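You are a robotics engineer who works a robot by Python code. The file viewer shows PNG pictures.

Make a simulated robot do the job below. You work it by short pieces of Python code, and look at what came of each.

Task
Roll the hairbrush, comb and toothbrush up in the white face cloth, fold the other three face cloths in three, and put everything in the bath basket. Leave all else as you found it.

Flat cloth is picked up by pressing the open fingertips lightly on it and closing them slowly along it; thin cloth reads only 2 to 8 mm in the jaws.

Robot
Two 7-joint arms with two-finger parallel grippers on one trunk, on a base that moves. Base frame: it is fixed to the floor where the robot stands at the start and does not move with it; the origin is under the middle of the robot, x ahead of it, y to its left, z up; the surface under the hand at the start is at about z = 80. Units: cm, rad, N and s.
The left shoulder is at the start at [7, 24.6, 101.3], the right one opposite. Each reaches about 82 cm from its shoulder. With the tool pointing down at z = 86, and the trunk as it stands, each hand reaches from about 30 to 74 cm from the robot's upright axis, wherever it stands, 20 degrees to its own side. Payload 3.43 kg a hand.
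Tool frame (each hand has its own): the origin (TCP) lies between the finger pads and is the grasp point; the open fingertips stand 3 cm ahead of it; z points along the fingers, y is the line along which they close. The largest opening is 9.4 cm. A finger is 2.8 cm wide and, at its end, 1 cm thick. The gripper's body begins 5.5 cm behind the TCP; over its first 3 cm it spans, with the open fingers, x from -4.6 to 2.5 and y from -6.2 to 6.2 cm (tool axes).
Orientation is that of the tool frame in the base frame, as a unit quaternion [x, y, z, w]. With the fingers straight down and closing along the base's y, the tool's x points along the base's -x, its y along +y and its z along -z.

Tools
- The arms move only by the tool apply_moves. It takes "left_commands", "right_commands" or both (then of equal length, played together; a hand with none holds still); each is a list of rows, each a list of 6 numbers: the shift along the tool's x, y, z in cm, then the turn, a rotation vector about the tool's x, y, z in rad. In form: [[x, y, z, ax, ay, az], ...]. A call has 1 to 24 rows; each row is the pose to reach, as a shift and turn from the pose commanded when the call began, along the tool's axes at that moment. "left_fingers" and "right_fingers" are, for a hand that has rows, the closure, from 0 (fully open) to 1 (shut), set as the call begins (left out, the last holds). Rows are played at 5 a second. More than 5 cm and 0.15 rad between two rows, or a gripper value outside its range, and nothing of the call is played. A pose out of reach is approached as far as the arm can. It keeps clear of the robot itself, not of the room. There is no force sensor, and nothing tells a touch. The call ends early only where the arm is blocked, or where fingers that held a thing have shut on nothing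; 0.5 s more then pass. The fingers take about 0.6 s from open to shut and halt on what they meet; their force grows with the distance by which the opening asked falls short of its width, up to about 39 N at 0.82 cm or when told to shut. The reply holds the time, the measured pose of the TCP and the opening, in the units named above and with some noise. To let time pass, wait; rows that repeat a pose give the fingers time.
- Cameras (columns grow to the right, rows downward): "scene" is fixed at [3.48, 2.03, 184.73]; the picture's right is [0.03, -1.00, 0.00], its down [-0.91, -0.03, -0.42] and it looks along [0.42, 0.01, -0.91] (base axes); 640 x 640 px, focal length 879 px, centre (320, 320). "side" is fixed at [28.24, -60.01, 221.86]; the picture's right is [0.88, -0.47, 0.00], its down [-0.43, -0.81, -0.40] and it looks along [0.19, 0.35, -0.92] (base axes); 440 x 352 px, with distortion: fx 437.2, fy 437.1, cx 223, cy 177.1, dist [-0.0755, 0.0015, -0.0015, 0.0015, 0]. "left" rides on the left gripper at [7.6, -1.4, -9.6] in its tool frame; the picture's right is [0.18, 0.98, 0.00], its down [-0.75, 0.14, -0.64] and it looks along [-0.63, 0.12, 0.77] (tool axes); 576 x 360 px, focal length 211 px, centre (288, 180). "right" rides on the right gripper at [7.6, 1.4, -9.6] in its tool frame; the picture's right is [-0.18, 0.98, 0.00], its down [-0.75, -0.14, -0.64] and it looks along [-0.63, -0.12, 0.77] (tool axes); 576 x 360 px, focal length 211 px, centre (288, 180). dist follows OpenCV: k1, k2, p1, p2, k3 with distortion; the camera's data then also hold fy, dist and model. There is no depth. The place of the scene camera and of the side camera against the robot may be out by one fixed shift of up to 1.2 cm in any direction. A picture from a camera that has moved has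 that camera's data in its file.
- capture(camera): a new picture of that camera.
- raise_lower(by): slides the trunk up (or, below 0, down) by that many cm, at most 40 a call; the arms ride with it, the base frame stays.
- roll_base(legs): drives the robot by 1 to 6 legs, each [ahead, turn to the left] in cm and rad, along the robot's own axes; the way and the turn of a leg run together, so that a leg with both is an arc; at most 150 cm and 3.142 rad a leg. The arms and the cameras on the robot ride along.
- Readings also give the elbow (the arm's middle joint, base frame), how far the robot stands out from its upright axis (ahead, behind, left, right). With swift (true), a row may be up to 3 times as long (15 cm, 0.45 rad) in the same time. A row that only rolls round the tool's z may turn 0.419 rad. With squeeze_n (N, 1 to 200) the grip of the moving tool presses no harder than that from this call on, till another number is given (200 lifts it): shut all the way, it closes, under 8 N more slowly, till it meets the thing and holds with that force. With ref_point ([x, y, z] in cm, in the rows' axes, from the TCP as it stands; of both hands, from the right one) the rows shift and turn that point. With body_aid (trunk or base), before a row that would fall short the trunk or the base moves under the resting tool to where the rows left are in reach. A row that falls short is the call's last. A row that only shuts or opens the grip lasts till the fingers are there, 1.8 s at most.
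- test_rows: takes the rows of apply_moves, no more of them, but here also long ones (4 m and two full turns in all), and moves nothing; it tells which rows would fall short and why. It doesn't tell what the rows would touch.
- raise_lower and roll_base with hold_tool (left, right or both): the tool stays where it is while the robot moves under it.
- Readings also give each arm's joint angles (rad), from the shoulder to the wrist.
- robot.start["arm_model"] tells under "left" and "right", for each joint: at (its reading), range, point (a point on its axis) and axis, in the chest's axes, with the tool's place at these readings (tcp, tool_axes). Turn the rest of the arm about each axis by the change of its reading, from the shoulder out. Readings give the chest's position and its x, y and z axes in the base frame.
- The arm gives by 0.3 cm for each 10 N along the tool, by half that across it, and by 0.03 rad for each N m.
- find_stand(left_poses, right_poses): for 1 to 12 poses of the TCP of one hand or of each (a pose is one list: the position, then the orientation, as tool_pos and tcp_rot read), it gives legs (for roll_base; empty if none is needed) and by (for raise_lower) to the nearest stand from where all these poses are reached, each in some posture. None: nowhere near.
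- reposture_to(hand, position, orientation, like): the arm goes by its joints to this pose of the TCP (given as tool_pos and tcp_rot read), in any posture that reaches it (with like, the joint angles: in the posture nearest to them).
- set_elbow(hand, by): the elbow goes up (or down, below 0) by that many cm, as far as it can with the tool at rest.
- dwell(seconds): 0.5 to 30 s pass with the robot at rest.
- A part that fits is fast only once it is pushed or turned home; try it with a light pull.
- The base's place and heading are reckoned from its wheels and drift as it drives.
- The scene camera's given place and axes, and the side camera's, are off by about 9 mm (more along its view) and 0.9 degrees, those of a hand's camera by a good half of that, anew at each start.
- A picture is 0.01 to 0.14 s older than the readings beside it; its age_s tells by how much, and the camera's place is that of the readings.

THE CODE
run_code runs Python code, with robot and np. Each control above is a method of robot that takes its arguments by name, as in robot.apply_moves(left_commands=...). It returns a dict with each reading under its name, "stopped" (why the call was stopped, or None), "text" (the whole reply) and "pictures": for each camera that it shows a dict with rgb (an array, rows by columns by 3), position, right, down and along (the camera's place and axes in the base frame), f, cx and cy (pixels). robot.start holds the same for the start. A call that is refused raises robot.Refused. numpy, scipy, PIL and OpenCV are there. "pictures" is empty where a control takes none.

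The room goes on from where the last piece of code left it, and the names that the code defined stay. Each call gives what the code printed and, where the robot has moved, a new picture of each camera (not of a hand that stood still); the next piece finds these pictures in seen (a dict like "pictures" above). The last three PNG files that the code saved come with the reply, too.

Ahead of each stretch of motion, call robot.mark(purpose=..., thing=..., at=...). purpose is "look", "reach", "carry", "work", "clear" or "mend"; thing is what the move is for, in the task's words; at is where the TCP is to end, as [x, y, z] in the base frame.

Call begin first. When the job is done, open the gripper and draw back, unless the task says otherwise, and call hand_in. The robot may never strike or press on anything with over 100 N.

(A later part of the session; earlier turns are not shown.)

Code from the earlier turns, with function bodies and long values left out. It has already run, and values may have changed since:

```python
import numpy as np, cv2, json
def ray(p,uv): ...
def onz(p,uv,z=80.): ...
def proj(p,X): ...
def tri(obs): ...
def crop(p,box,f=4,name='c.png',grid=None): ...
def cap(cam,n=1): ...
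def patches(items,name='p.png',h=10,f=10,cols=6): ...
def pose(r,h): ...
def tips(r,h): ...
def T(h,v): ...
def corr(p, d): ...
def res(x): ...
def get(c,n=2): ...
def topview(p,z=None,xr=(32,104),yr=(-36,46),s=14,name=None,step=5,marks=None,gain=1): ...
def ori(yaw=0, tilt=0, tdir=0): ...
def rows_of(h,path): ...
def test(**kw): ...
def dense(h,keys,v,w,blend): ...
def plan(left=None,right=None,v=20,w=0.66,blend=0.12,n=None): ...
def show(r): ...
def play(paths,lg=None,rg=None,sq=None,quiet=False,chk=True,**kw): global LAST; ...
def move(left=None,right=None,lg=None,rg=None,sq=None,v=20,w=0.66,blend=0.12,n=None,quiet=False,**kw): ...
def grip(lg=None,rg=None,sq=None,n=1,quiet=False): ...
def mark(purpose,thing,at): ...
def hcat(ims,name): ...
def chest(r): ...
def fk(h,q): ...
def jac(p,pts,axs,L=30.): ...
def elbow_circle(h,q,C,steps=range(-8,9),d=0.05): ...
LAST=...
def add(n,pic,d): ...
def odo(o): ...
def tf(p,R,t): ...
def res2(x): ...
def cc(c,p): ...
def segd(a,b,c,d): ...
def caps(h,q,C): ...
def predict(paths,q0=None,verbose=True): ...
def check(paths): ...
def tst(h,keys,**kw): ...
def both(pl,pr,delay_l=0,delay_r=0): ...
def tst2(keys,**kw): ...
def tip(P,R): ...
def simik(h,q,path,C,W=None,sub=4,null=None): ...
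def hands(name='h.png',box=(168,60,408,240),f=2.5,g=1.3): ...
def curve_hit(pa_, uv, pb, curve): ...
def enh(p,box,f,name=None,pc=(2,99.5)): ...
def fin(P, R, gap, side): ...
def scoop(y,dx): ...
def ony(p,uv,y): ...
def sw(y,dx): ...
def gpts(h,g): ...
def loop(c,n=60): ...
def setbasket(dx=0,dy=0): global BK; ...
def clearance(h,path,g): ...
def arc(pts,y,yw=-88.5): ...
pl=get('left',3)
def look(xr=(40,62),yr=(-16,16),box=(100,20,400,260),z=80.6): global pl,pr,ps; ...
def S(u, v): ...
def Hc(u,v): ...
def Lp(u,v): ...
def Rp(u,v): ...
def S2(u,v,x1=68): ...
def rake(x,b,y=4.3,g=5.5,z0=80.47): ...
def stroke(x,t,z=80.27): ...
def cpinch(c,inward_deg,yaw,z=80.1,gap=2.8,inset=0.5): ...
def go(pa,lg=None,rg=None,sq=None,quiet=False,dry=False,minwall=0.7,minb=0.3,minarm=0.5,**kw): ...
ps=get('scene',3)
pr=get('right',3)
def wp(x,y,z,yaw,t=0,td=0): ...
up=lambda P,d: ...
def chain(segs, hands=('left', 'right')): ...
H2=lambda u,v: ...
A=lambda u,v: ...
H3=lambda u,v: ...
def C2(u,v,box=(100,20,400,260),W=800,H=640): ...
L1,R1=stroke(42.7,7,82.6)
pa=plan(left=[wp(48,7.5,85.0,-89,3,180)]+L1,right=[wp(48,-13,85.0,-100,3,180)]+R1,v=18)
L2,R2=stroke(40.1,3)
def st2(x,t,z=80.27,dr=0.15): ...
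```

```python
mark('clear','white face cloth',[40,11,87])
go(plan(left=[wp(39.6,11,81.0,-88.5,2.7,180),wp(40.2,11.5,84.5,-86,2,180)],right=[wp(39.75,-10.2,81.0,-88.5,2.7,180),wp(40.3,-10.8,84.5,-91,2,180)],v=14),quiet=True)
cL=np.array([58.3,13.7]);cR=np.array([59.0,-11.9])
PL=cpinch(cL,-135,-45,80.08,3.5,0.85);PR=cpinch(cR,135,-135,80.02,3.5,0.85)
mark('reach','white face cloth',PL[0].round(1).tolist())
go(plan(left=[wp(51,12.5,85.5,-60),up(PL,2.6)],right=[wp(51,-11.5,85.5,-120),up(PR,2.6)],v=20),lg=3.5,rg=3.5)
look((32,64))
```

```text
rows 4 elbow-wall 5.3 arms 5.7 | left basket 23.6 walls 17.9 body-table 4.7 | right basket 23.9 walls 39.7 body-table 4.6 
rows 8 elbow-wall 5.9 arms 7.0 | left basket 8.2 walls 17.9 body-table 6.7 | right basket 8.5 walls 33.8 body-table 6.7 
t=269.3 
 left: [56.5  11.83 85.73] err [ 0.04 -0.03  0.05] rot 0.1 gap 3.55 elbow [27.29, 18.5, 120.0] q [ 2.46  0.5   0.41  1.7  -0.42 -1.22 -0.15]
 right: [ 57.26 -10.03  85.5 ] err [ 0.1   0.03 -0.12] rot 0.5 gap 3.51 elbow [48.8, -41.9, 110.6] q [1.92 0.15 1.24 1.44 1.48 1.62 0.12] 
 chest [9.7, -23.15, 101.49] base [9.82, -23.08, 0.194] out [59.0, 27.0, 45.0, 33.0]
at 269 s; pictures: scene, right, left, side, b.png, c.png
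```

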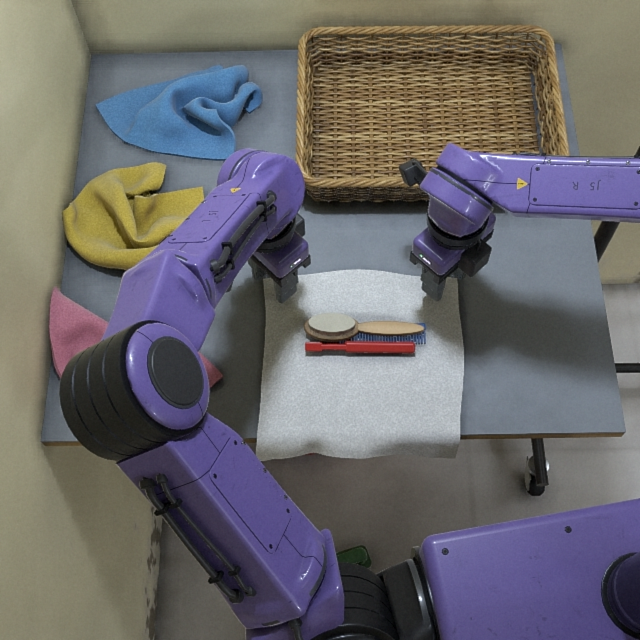

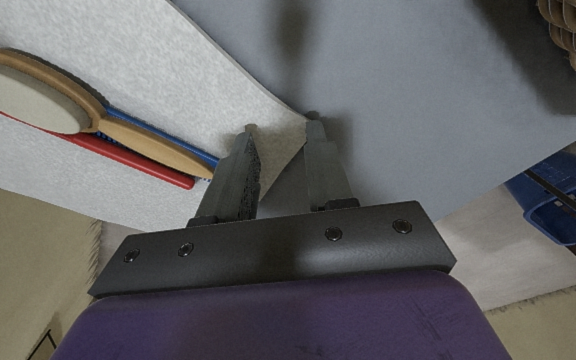

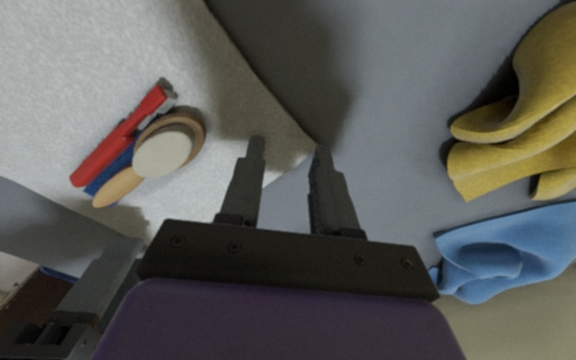

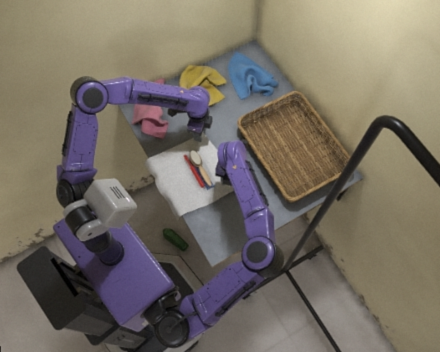

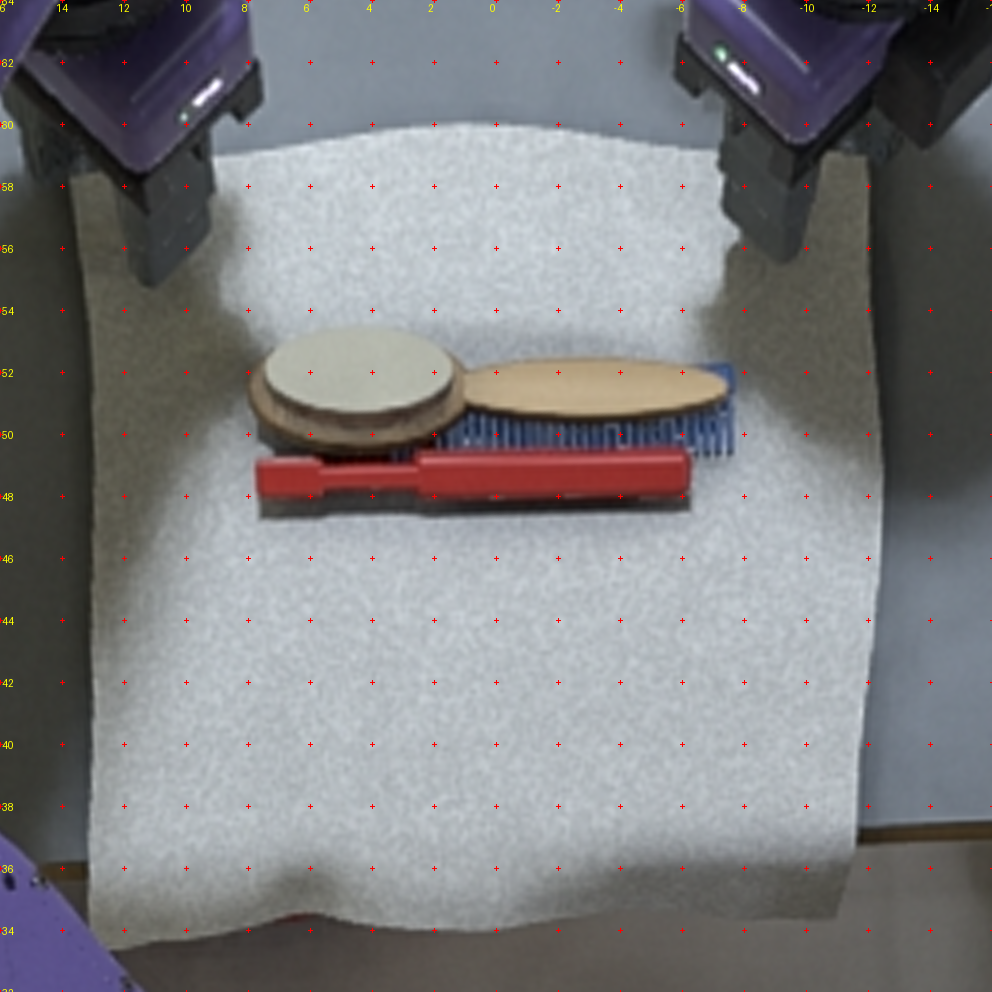

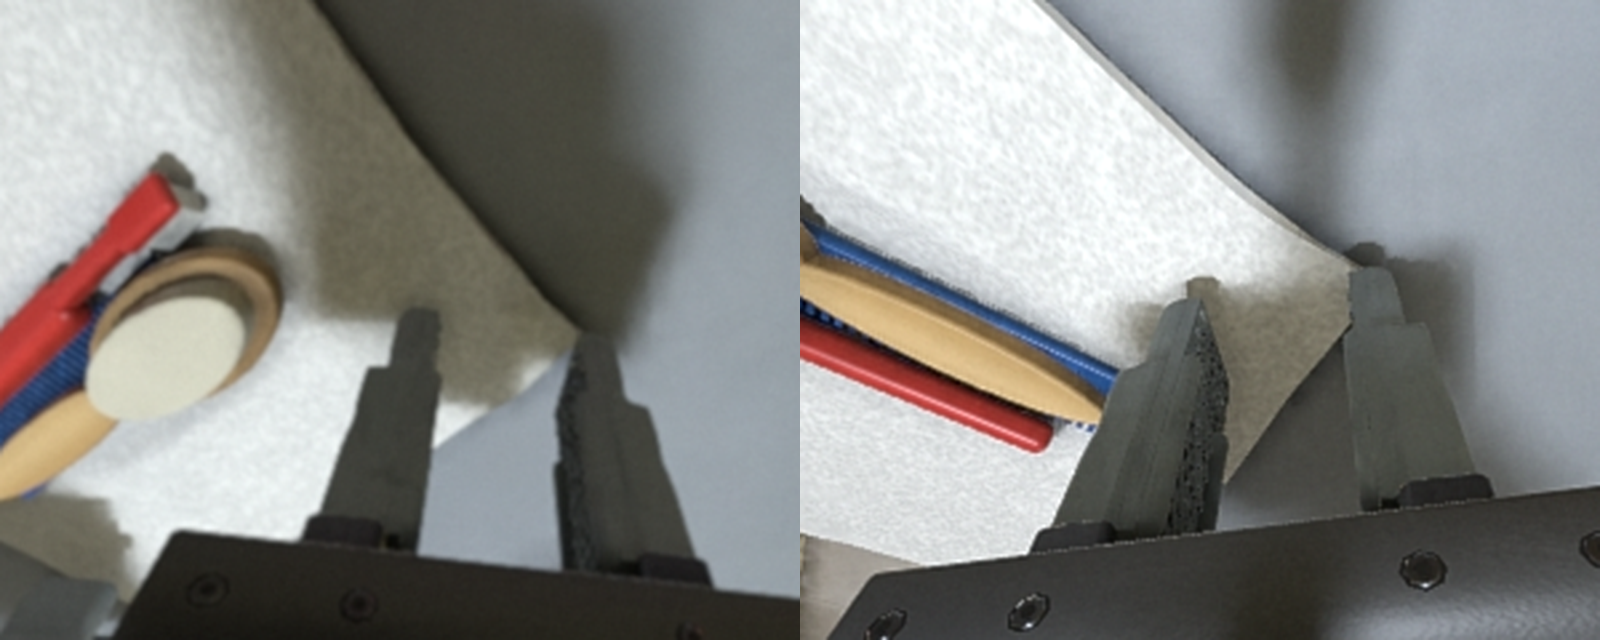

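```python
print('L',onz(pl,C2(585,335),80.33).round(2),onz(pl,C2(440,445),80.33).round(2),onz(pl,C2(400,120),80.33).round(2))
print('R',onz(pr,C2(575,290),80.33).round(2),onz(pr,C2(430,482),80.33).round(2),onz(pr,C2(420,170),80.33).round(2))
print('scene',onz(ps,S2(72,172,64),80.33).round(2),onz(ps,S2(868,155,64),80.33).round(2))
```

```text
L [58.32 13.88 80.33] [59.36  7.23 80.33] [50.46 13.12 80.33]
R [ 59.1  -12.01  80.33] [ 49.86 -12.61  80.33] [59.38 -6.75 80.33]
scene [58.6  13.71 80.33] [ 59.15 -12.03  80.33]
at 269 s; pictures: none, as the robot has not moved
```

```python
cL=np.array([58.4,13.8]);cR=np.array([59.1,-12.0])
PL=cpinch(cL,-135,-45,80.08,3.5,0.85);PR=cpinch(cR,135,-135,80.02,3.5,0.85)
go(plan(left=[PL],right=[PR],v=8),quiet=True)
mark('work','white face cloth',PL[0].round(1).tolist())
grip(lg=0,rg=0,sq=7)
look((40,66))
```

```text
rows 4 elbow-wall 13.8 arms 9.8 | left basket 6.9 walls 21.2 body-table 4.1 | right basket 7.0 walls 33.7 body-table 4.1 
t=273.9 
 left: [56.58 11.78 83.34] err [ 0.02 -0.18  0.26] rot 0.5 gap 0.55 elbow [28.4, 18.5, 119.0] q [ 2.4   0.49  0.4   1.69 -0.45 -1.16 -0.17]
 right: [ 57.19 -10.02  83.23] err [-0.07  0.14  0.21] rot 0.4 gap 0.41 elbow [49.2, -41.9, 109.4] q [1.88 0.15 1.22 1.45 1.46 1.57 0.15] 
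 chest [9.61, -23.21, 101.5] base [9.82, -23.08, 0.194] out [59.0, 27.0, 45.0, 33.0]
at 274 s; pictures: scene, right, left, side, b.png, c.png
```

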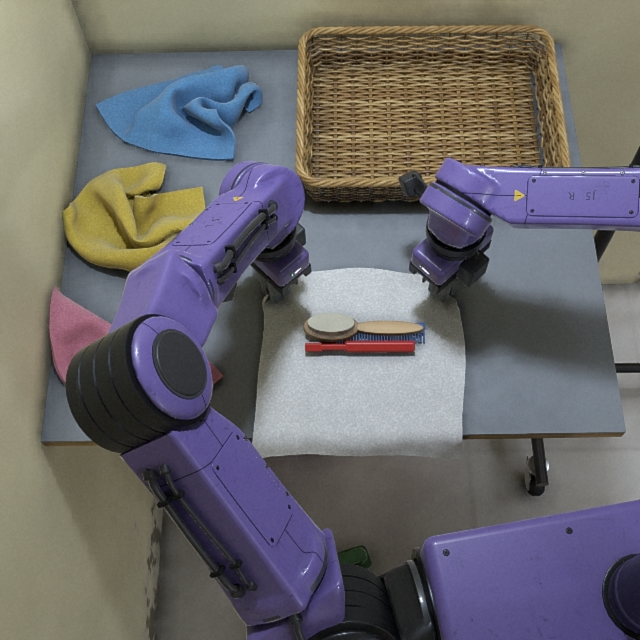

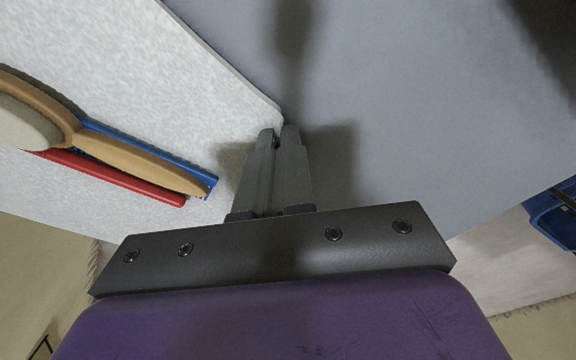

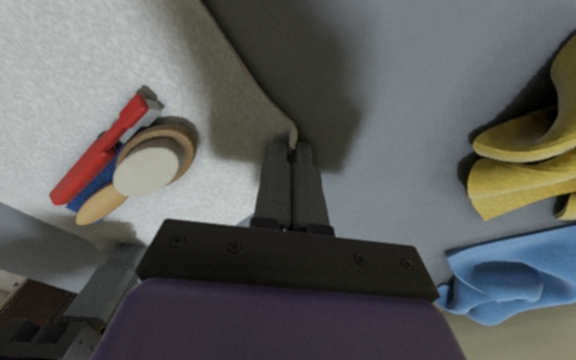

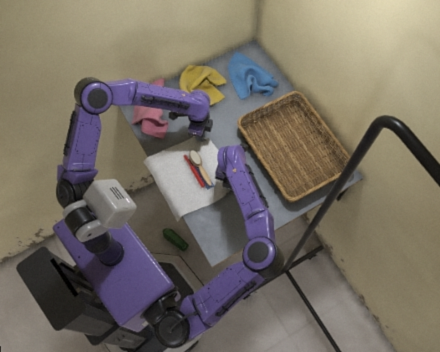

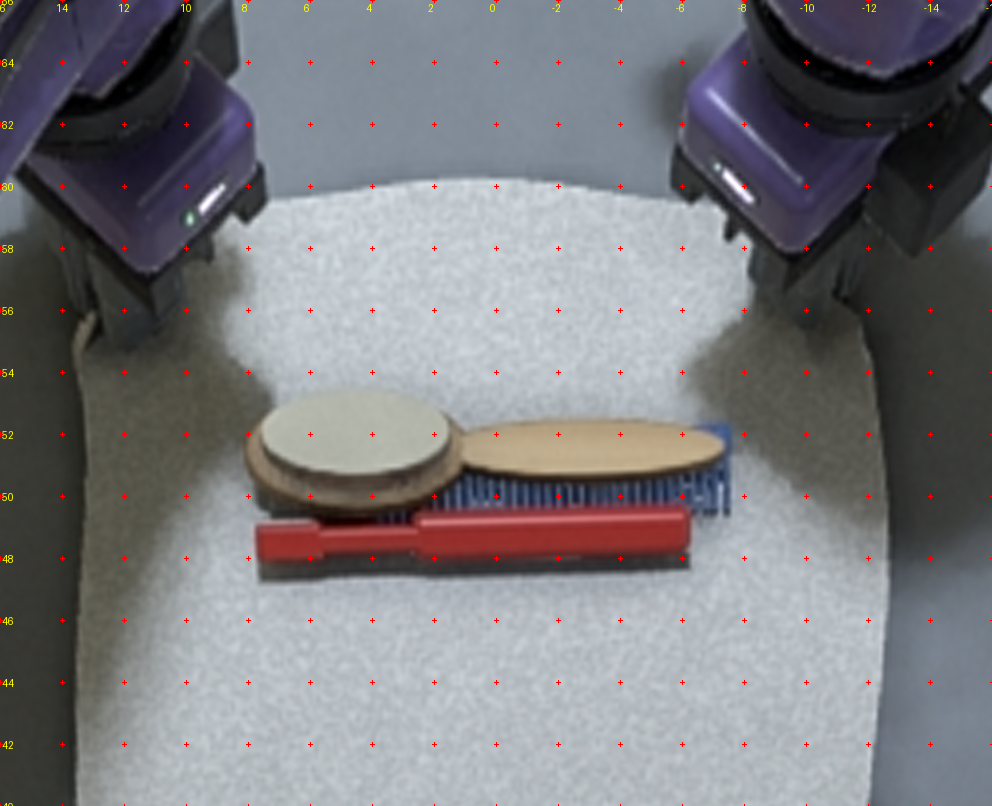

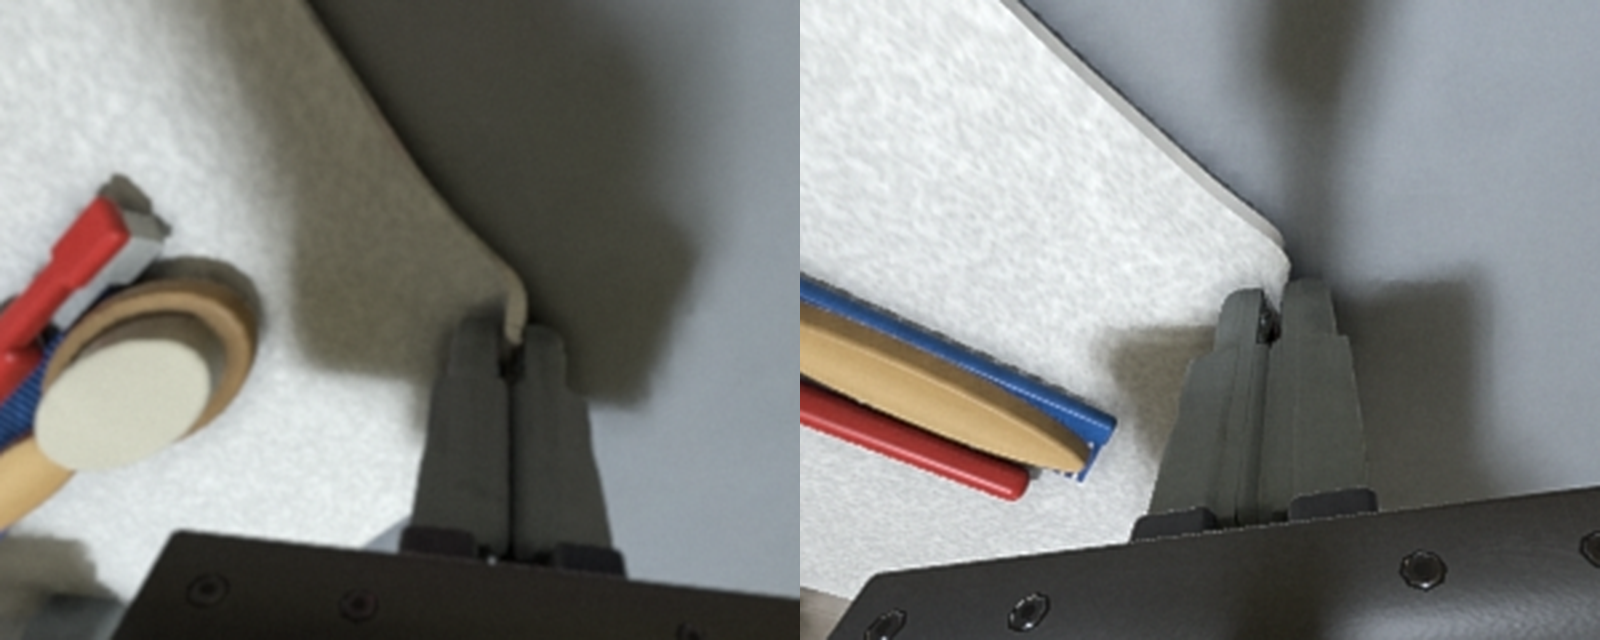

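```python
mark('work','white face cloth',[63.8,12,84.2])
go(plan(left=[wp(57.2,12.0,80.9,-45),wp(63.8,12.0,81.1,-45)],right=[wp(57.8,-10.2,80.9,-135),wp(64.2,-10.2,81.1,-135)],v=9),lg=0,rg=0,sq=22)
look((38,70))
```

```text
rows 7 elbow-wall 14.1 arms 10.0 | left basket 3.4 walls 21.2 body-table 4.4 | right basket 3.1 walls 26.8 body-table 4.3 
t=275.9 
 left: [63.81 11.91 84.11] err [ 0.01 -0.09  0.01] rot 0.3 gap 0.48 elbow [33.0, 16.1, 115.7] q [ 2.21  0.38  0.51  1.32 -0.33 -1.32 -0.22]
 right: [ 64.22 -10.04  83.97] err [ 0.02  0.16 -0.13] rot 0.3 gap 0.33 elbow [49.0, -39.5, 108.3] q [ 1.85  0.07  1.19  1.14  1.49  1.64 -0.11] 
 chest [9.72, -23.15, 101.45] base [9.82, -23.08, 0.194] out [66.0, 27.0, 41.0, 32.0]
at 276 s; pictures: scene, right, left, side, b.png, c.png
```

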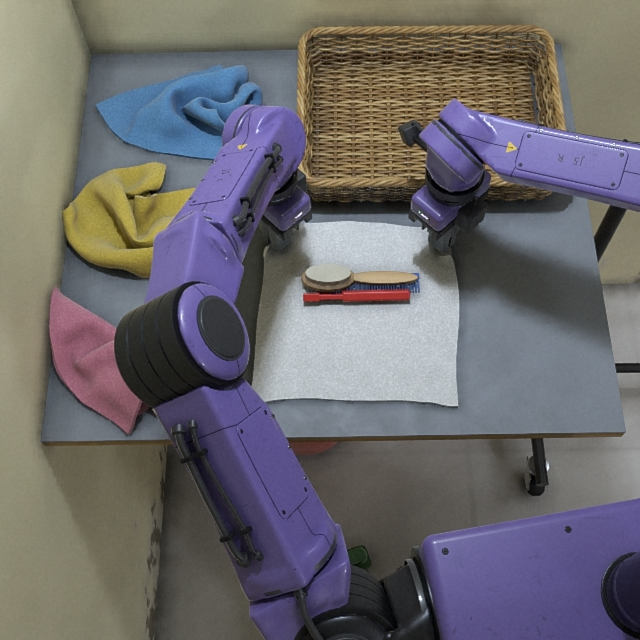

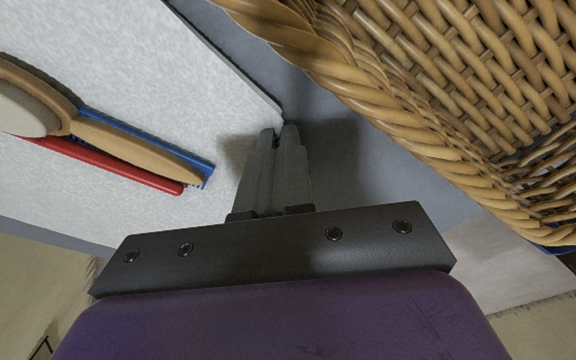

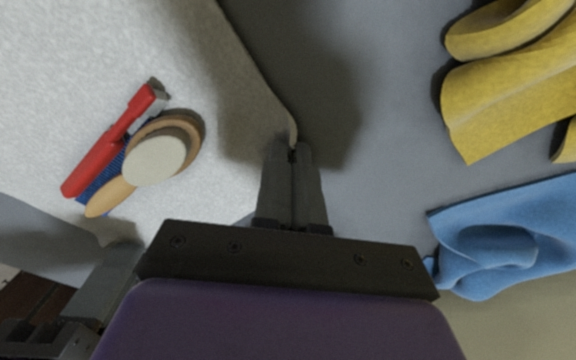

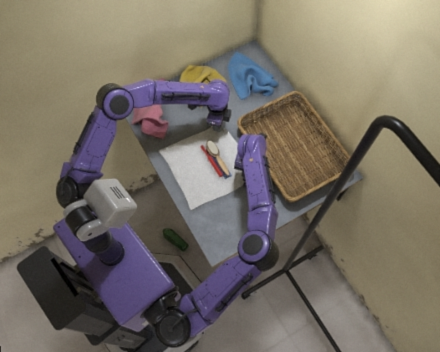

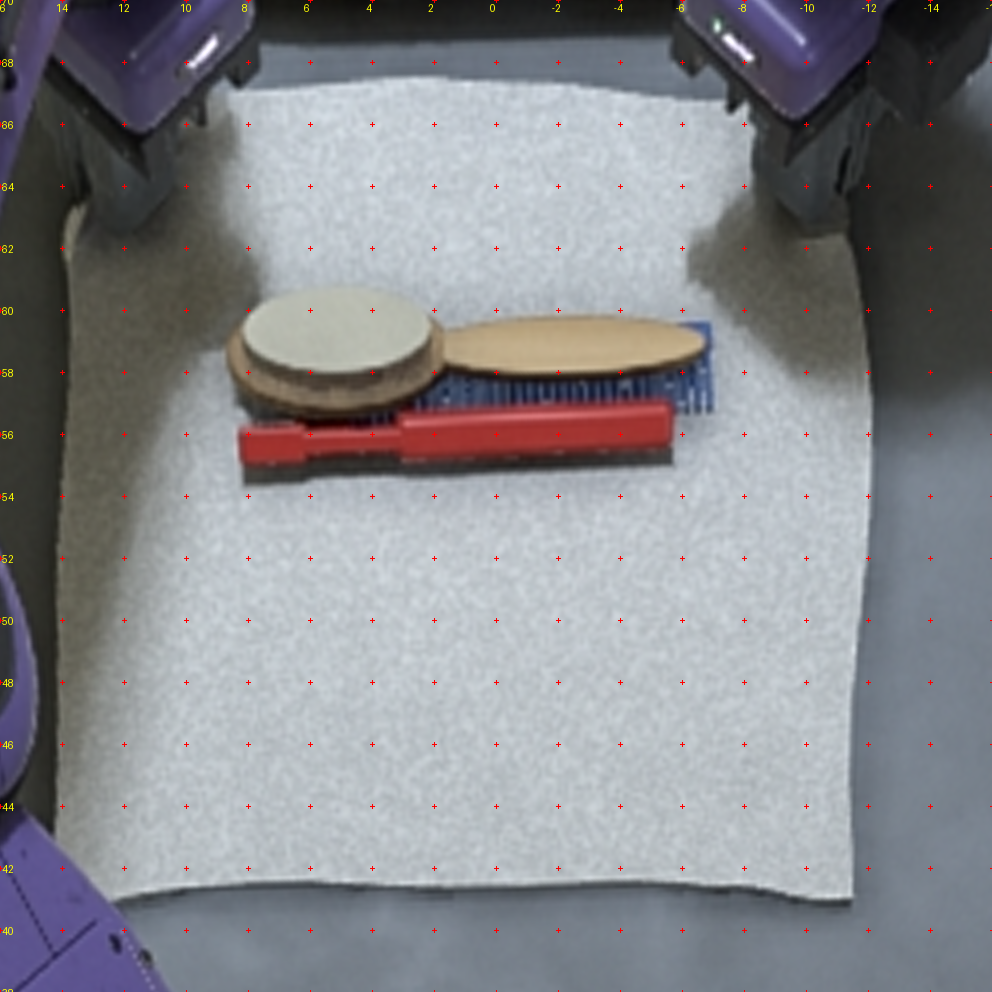

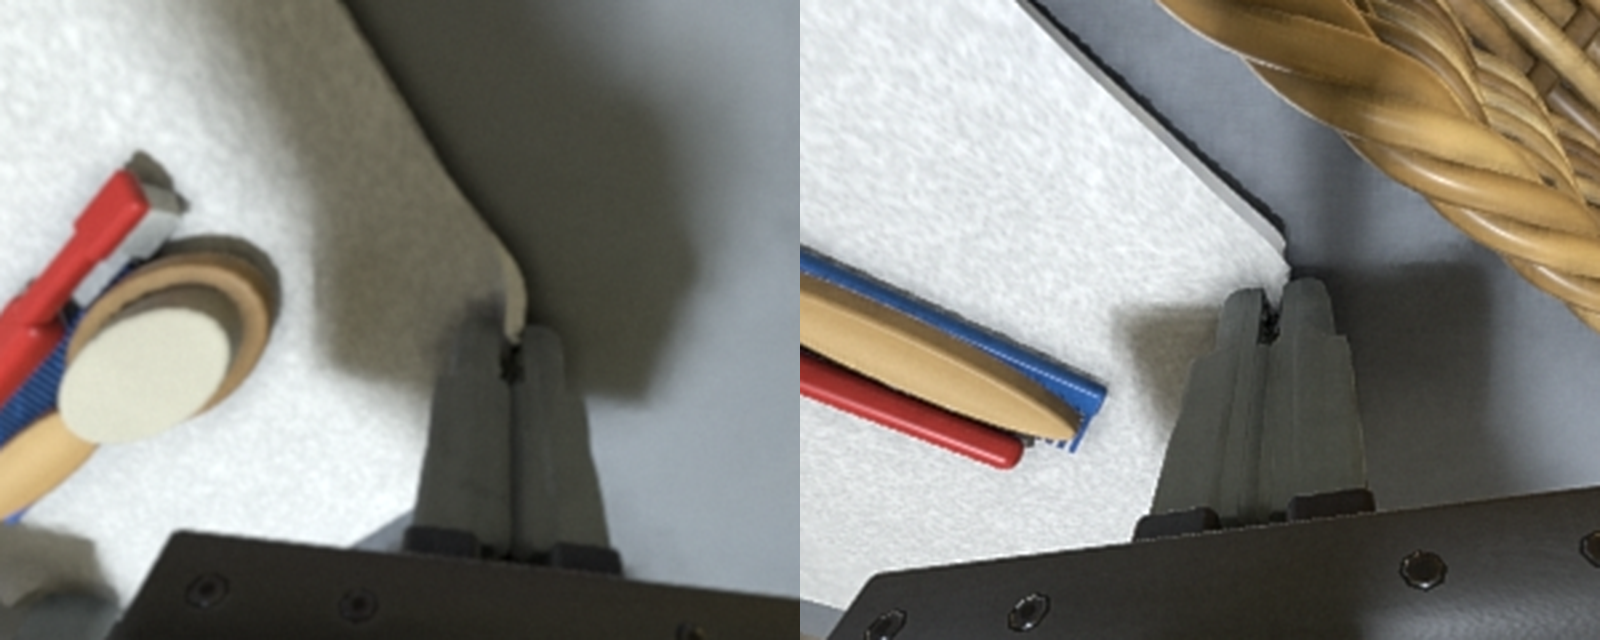

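```python
def flip(pts,yl,yr,dxr=0.3):
    L=[wp(x,yl,z,yw) for x,z,yw in pts];R=[wp(x+dxr,yr,z,-180-yw) for x,z,yw in pts]
    return L,R
mark('work','white face cloth',[57,12,87.4])
L,R=flip([(62.9,83.2,-58),(61.3,84.4,-75),(59.4,84.8,-95),(57.0,84.5,-115)],12.0,-10.2)
go(plan(L,R,v=8,w=0.6))
look((42,68))
```

```text
rows 13 elbow-wall 9.5 arms 6.4 | left basket 3.7 walls 18.0 body-table 5.5 | right basket 3.2 walls 27.1 body-table 5.5 
t=279.1 
 left: [57.04 12.05 87.56] err [0.04 0.05 0.06] rot 0.3 gap 0.44 elbow [26.6, 22.8, 115.8] q [ 2.33  0.7   0.7   1.66 -0.58 -1.47 -1.17]
 right: [ 57.36 -10.14  87.42] err [ 0.06  0.06 -0.08] rot 0.5 gap 0.26 elbow [48.4, -42.0, 111.7] q [ 1.97  0.15  1.24  1.44  1.51  1.65 -1.12] 
 chest [9.73, -23.15, 101.42] base [9.82, -23.08, 0.194] out [59.0, 27.0, 50.0, 33.0]
at 279 s; pictures: scene, right, left, side, b.png, c.png
```

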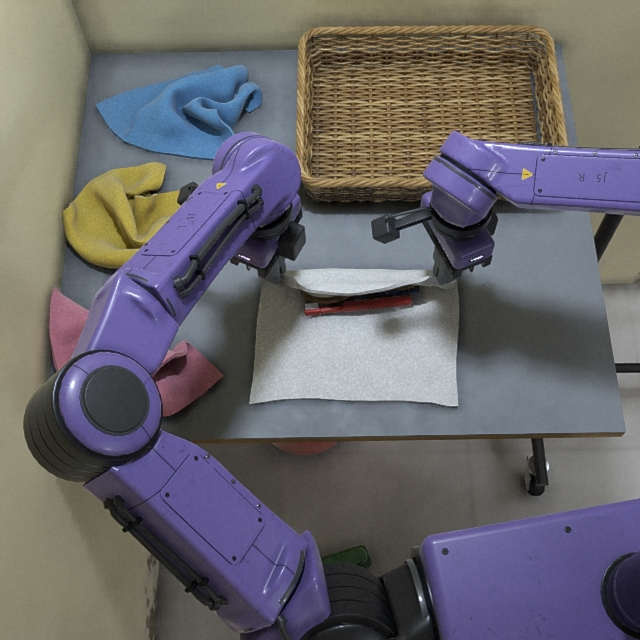

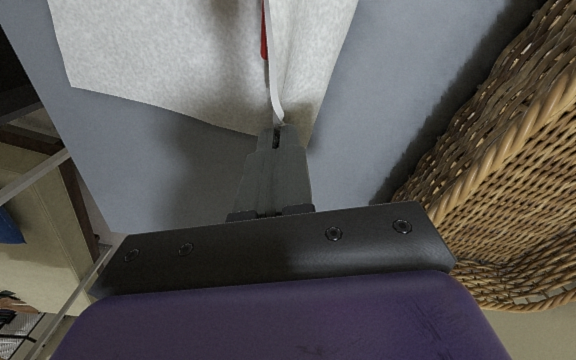

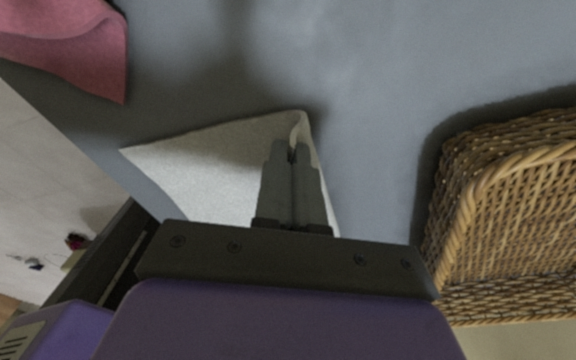

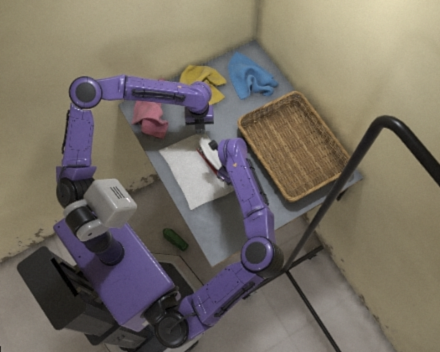

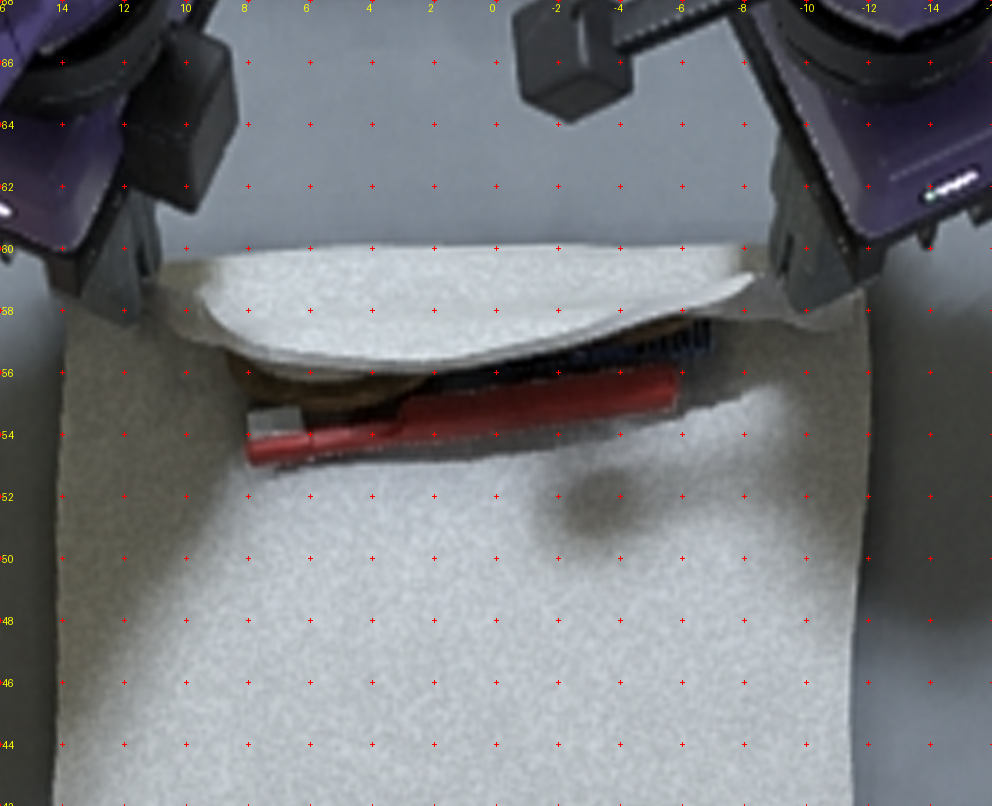

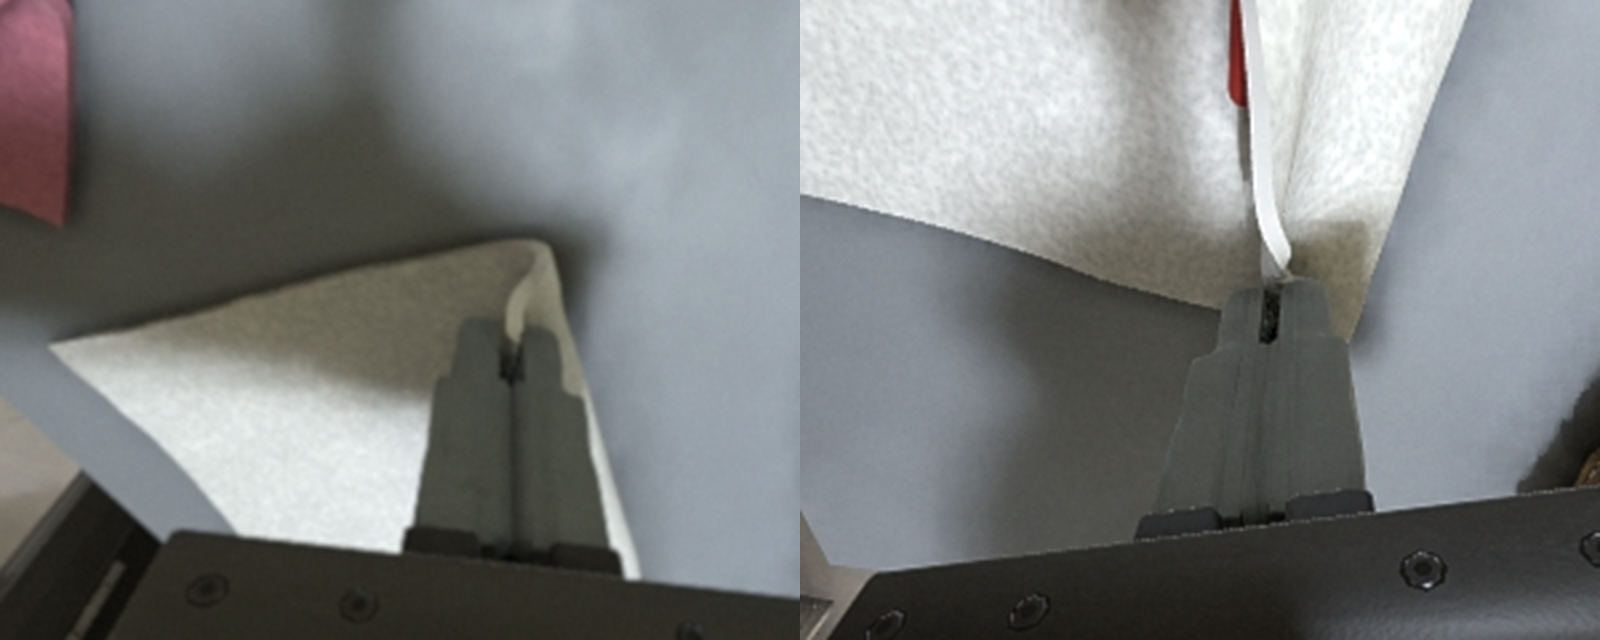

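```python
mark('work','white face cloth',[54.9,12,86.3])
go(plan(left=[wp(55.7,12.0,83.9,-127),wp(54.9,12.0,83.2,-135)],right=[wp(55.8,-10.2,83.5,-53),wp(54.9,-10.2,82.6,-45)],v=7))
look((42,68))
```

```text
rows 5 elbow-wall 7.7 arms 6.9 | left basket 9.7 walls 18.4 body-table 7.2 | right basket 8.8 walls 36.2 body-table 6.7 
t=280.7 
 left: [54.92 11.91 86.26] err [ 0.02 -0.09  0.06] rot 0.2 gap 0.44 elbow [25.2, 24.7, 114.3] q [ 2.3   0.8   0.75  1.76 -0.69 -1.49 -1.43]
 right: [ 54.97 -10.08  85.51] err [ 0.07  0.12 -0.09] rot 0.1 gap 0.26 elbow [48.6, -42.4, 111.2] q [ 1.95  0.16  1.24  1.53  1.49  1.59 -1.37] 
 chest [9.72, -23.16, 101.46] base [9.82, -23.08, 0.194] out [59.0, 27.0, 52.0, 33.0]
at 281 s; pictures: scene, right, left, side, b.png, c.png
```

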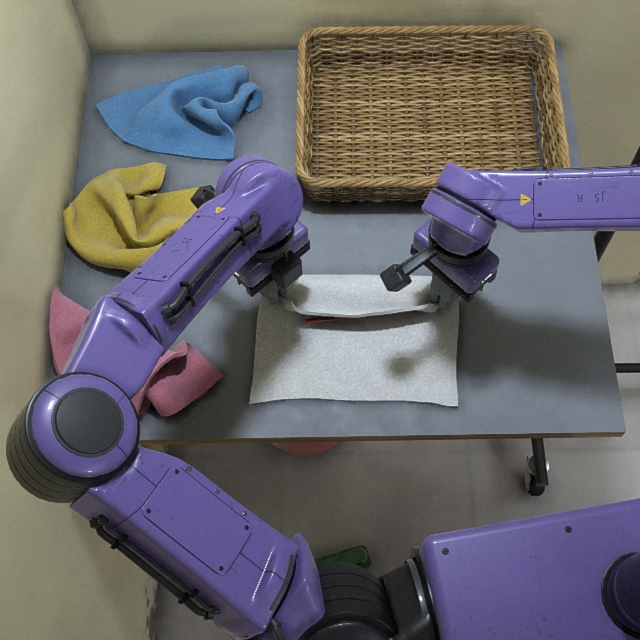

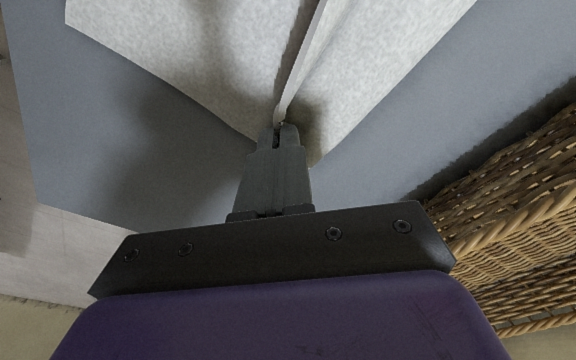

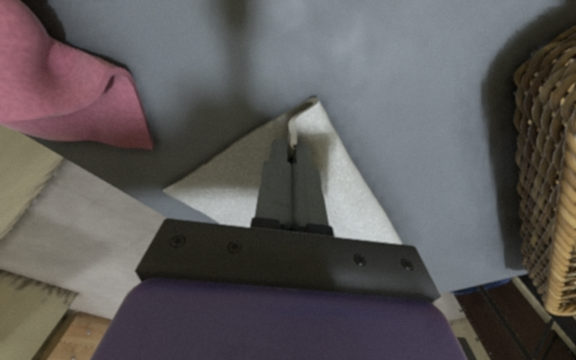

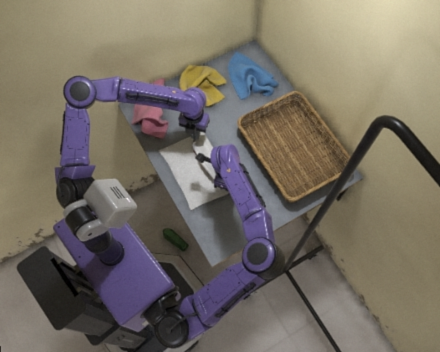

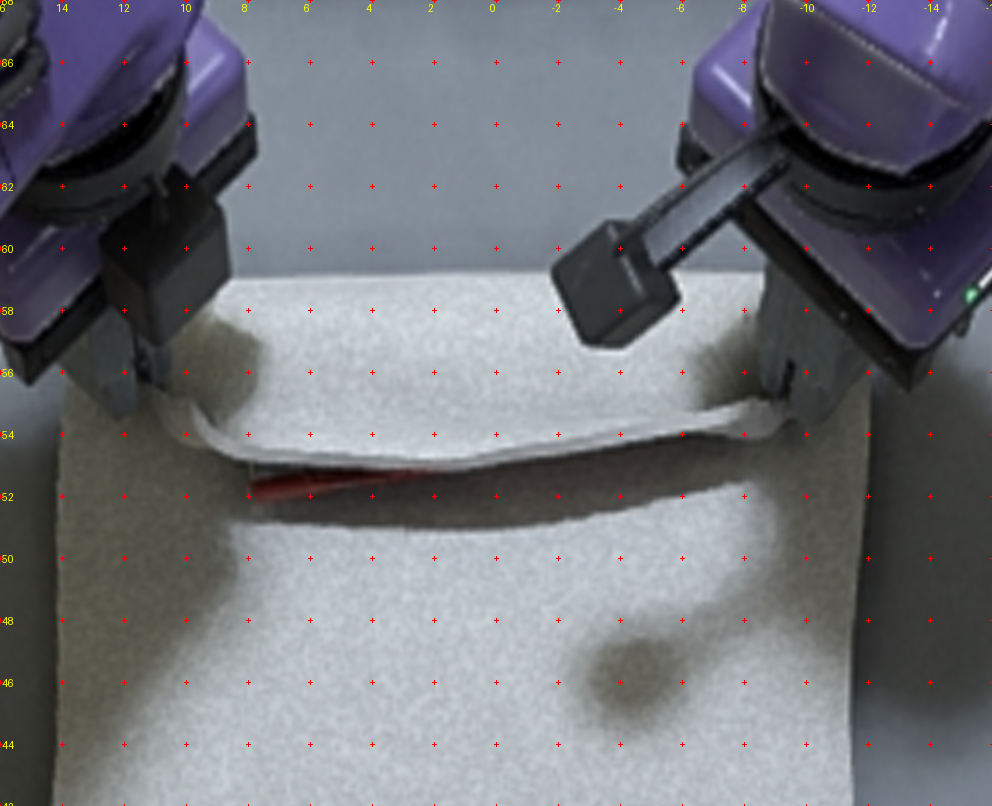

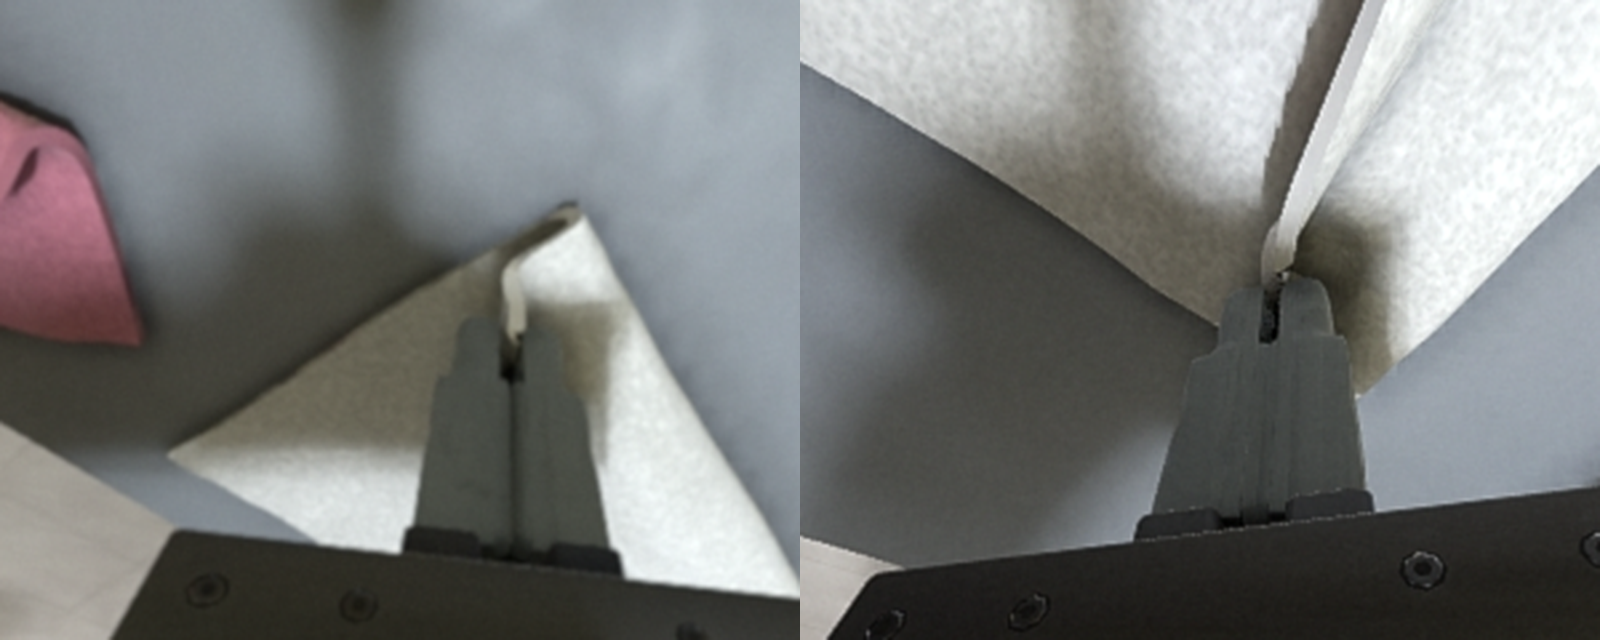

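```python
mark('clear','white face cloth',[52.5,14,88])
go(plan(left=[wp(54.7,12.1,82.5,-135)],right=[wp(54.5,-10.3,81.9,-45)],v=7),quiet=True)
go(plan(left=[wp(54.2,12.6,82.6,-135)],right=[wp(54.0,-10.8,82.1,-45)],n=2),lg=2.2,rg=2.2,quiet=True)
cL=np.array([40.7,14.2]);cR=np.array([40.9,-11.5])
PL=cpinch(cL,-45,-132,80.08,3.5,0.85);PR=cpinch(cR,45,-43,80.02,3.5,0.85)
pa=plan(left=[wp(52.6,14.0,85.5,-135),wp(46,12.8,85.3,-133,6,180),tip(PL[0]+[0,0,-3+2.6],ori(-132,5,180))],right=[wp(52.4,-12.2,85.2,-45),wp(46,-10.5,85.0,-44),up(PR,2.6)],v=16)
go(pa,dry=True);
go(chain([pa,lambda:plan([PL],[PR])]),dry=True);
look((38,64))
```

```text
rows 3 elbow-wall 7.4 arms 8.1 | left basket 10.3 walls 19.5 body-table 6.5 | right basket 9.1 walls 38.2 body-table 5.9 
rows 2 elbow-wall 7.0 arms 8.8 | left basket 10.5 walls 18.9 body-table 6.6 | right basket 9.4 walls 38.7 body-table 6.1 
rows 7 elbow-wall 3.1 arms 8.8 | left basket 11.5 walls 17.8 body-table 6.5 | right basket 10.3 walls 39.4 body-table 6.7 
rows 10 elbow-wall 2.1 arms 8.3 | left basket 11.5 walls 17.8 body-table 4.1 | right basket 10.3 walls 39.4 body-table 4.1
at 283 s; pictures: scene, right, left, side, b.png, c.png
```

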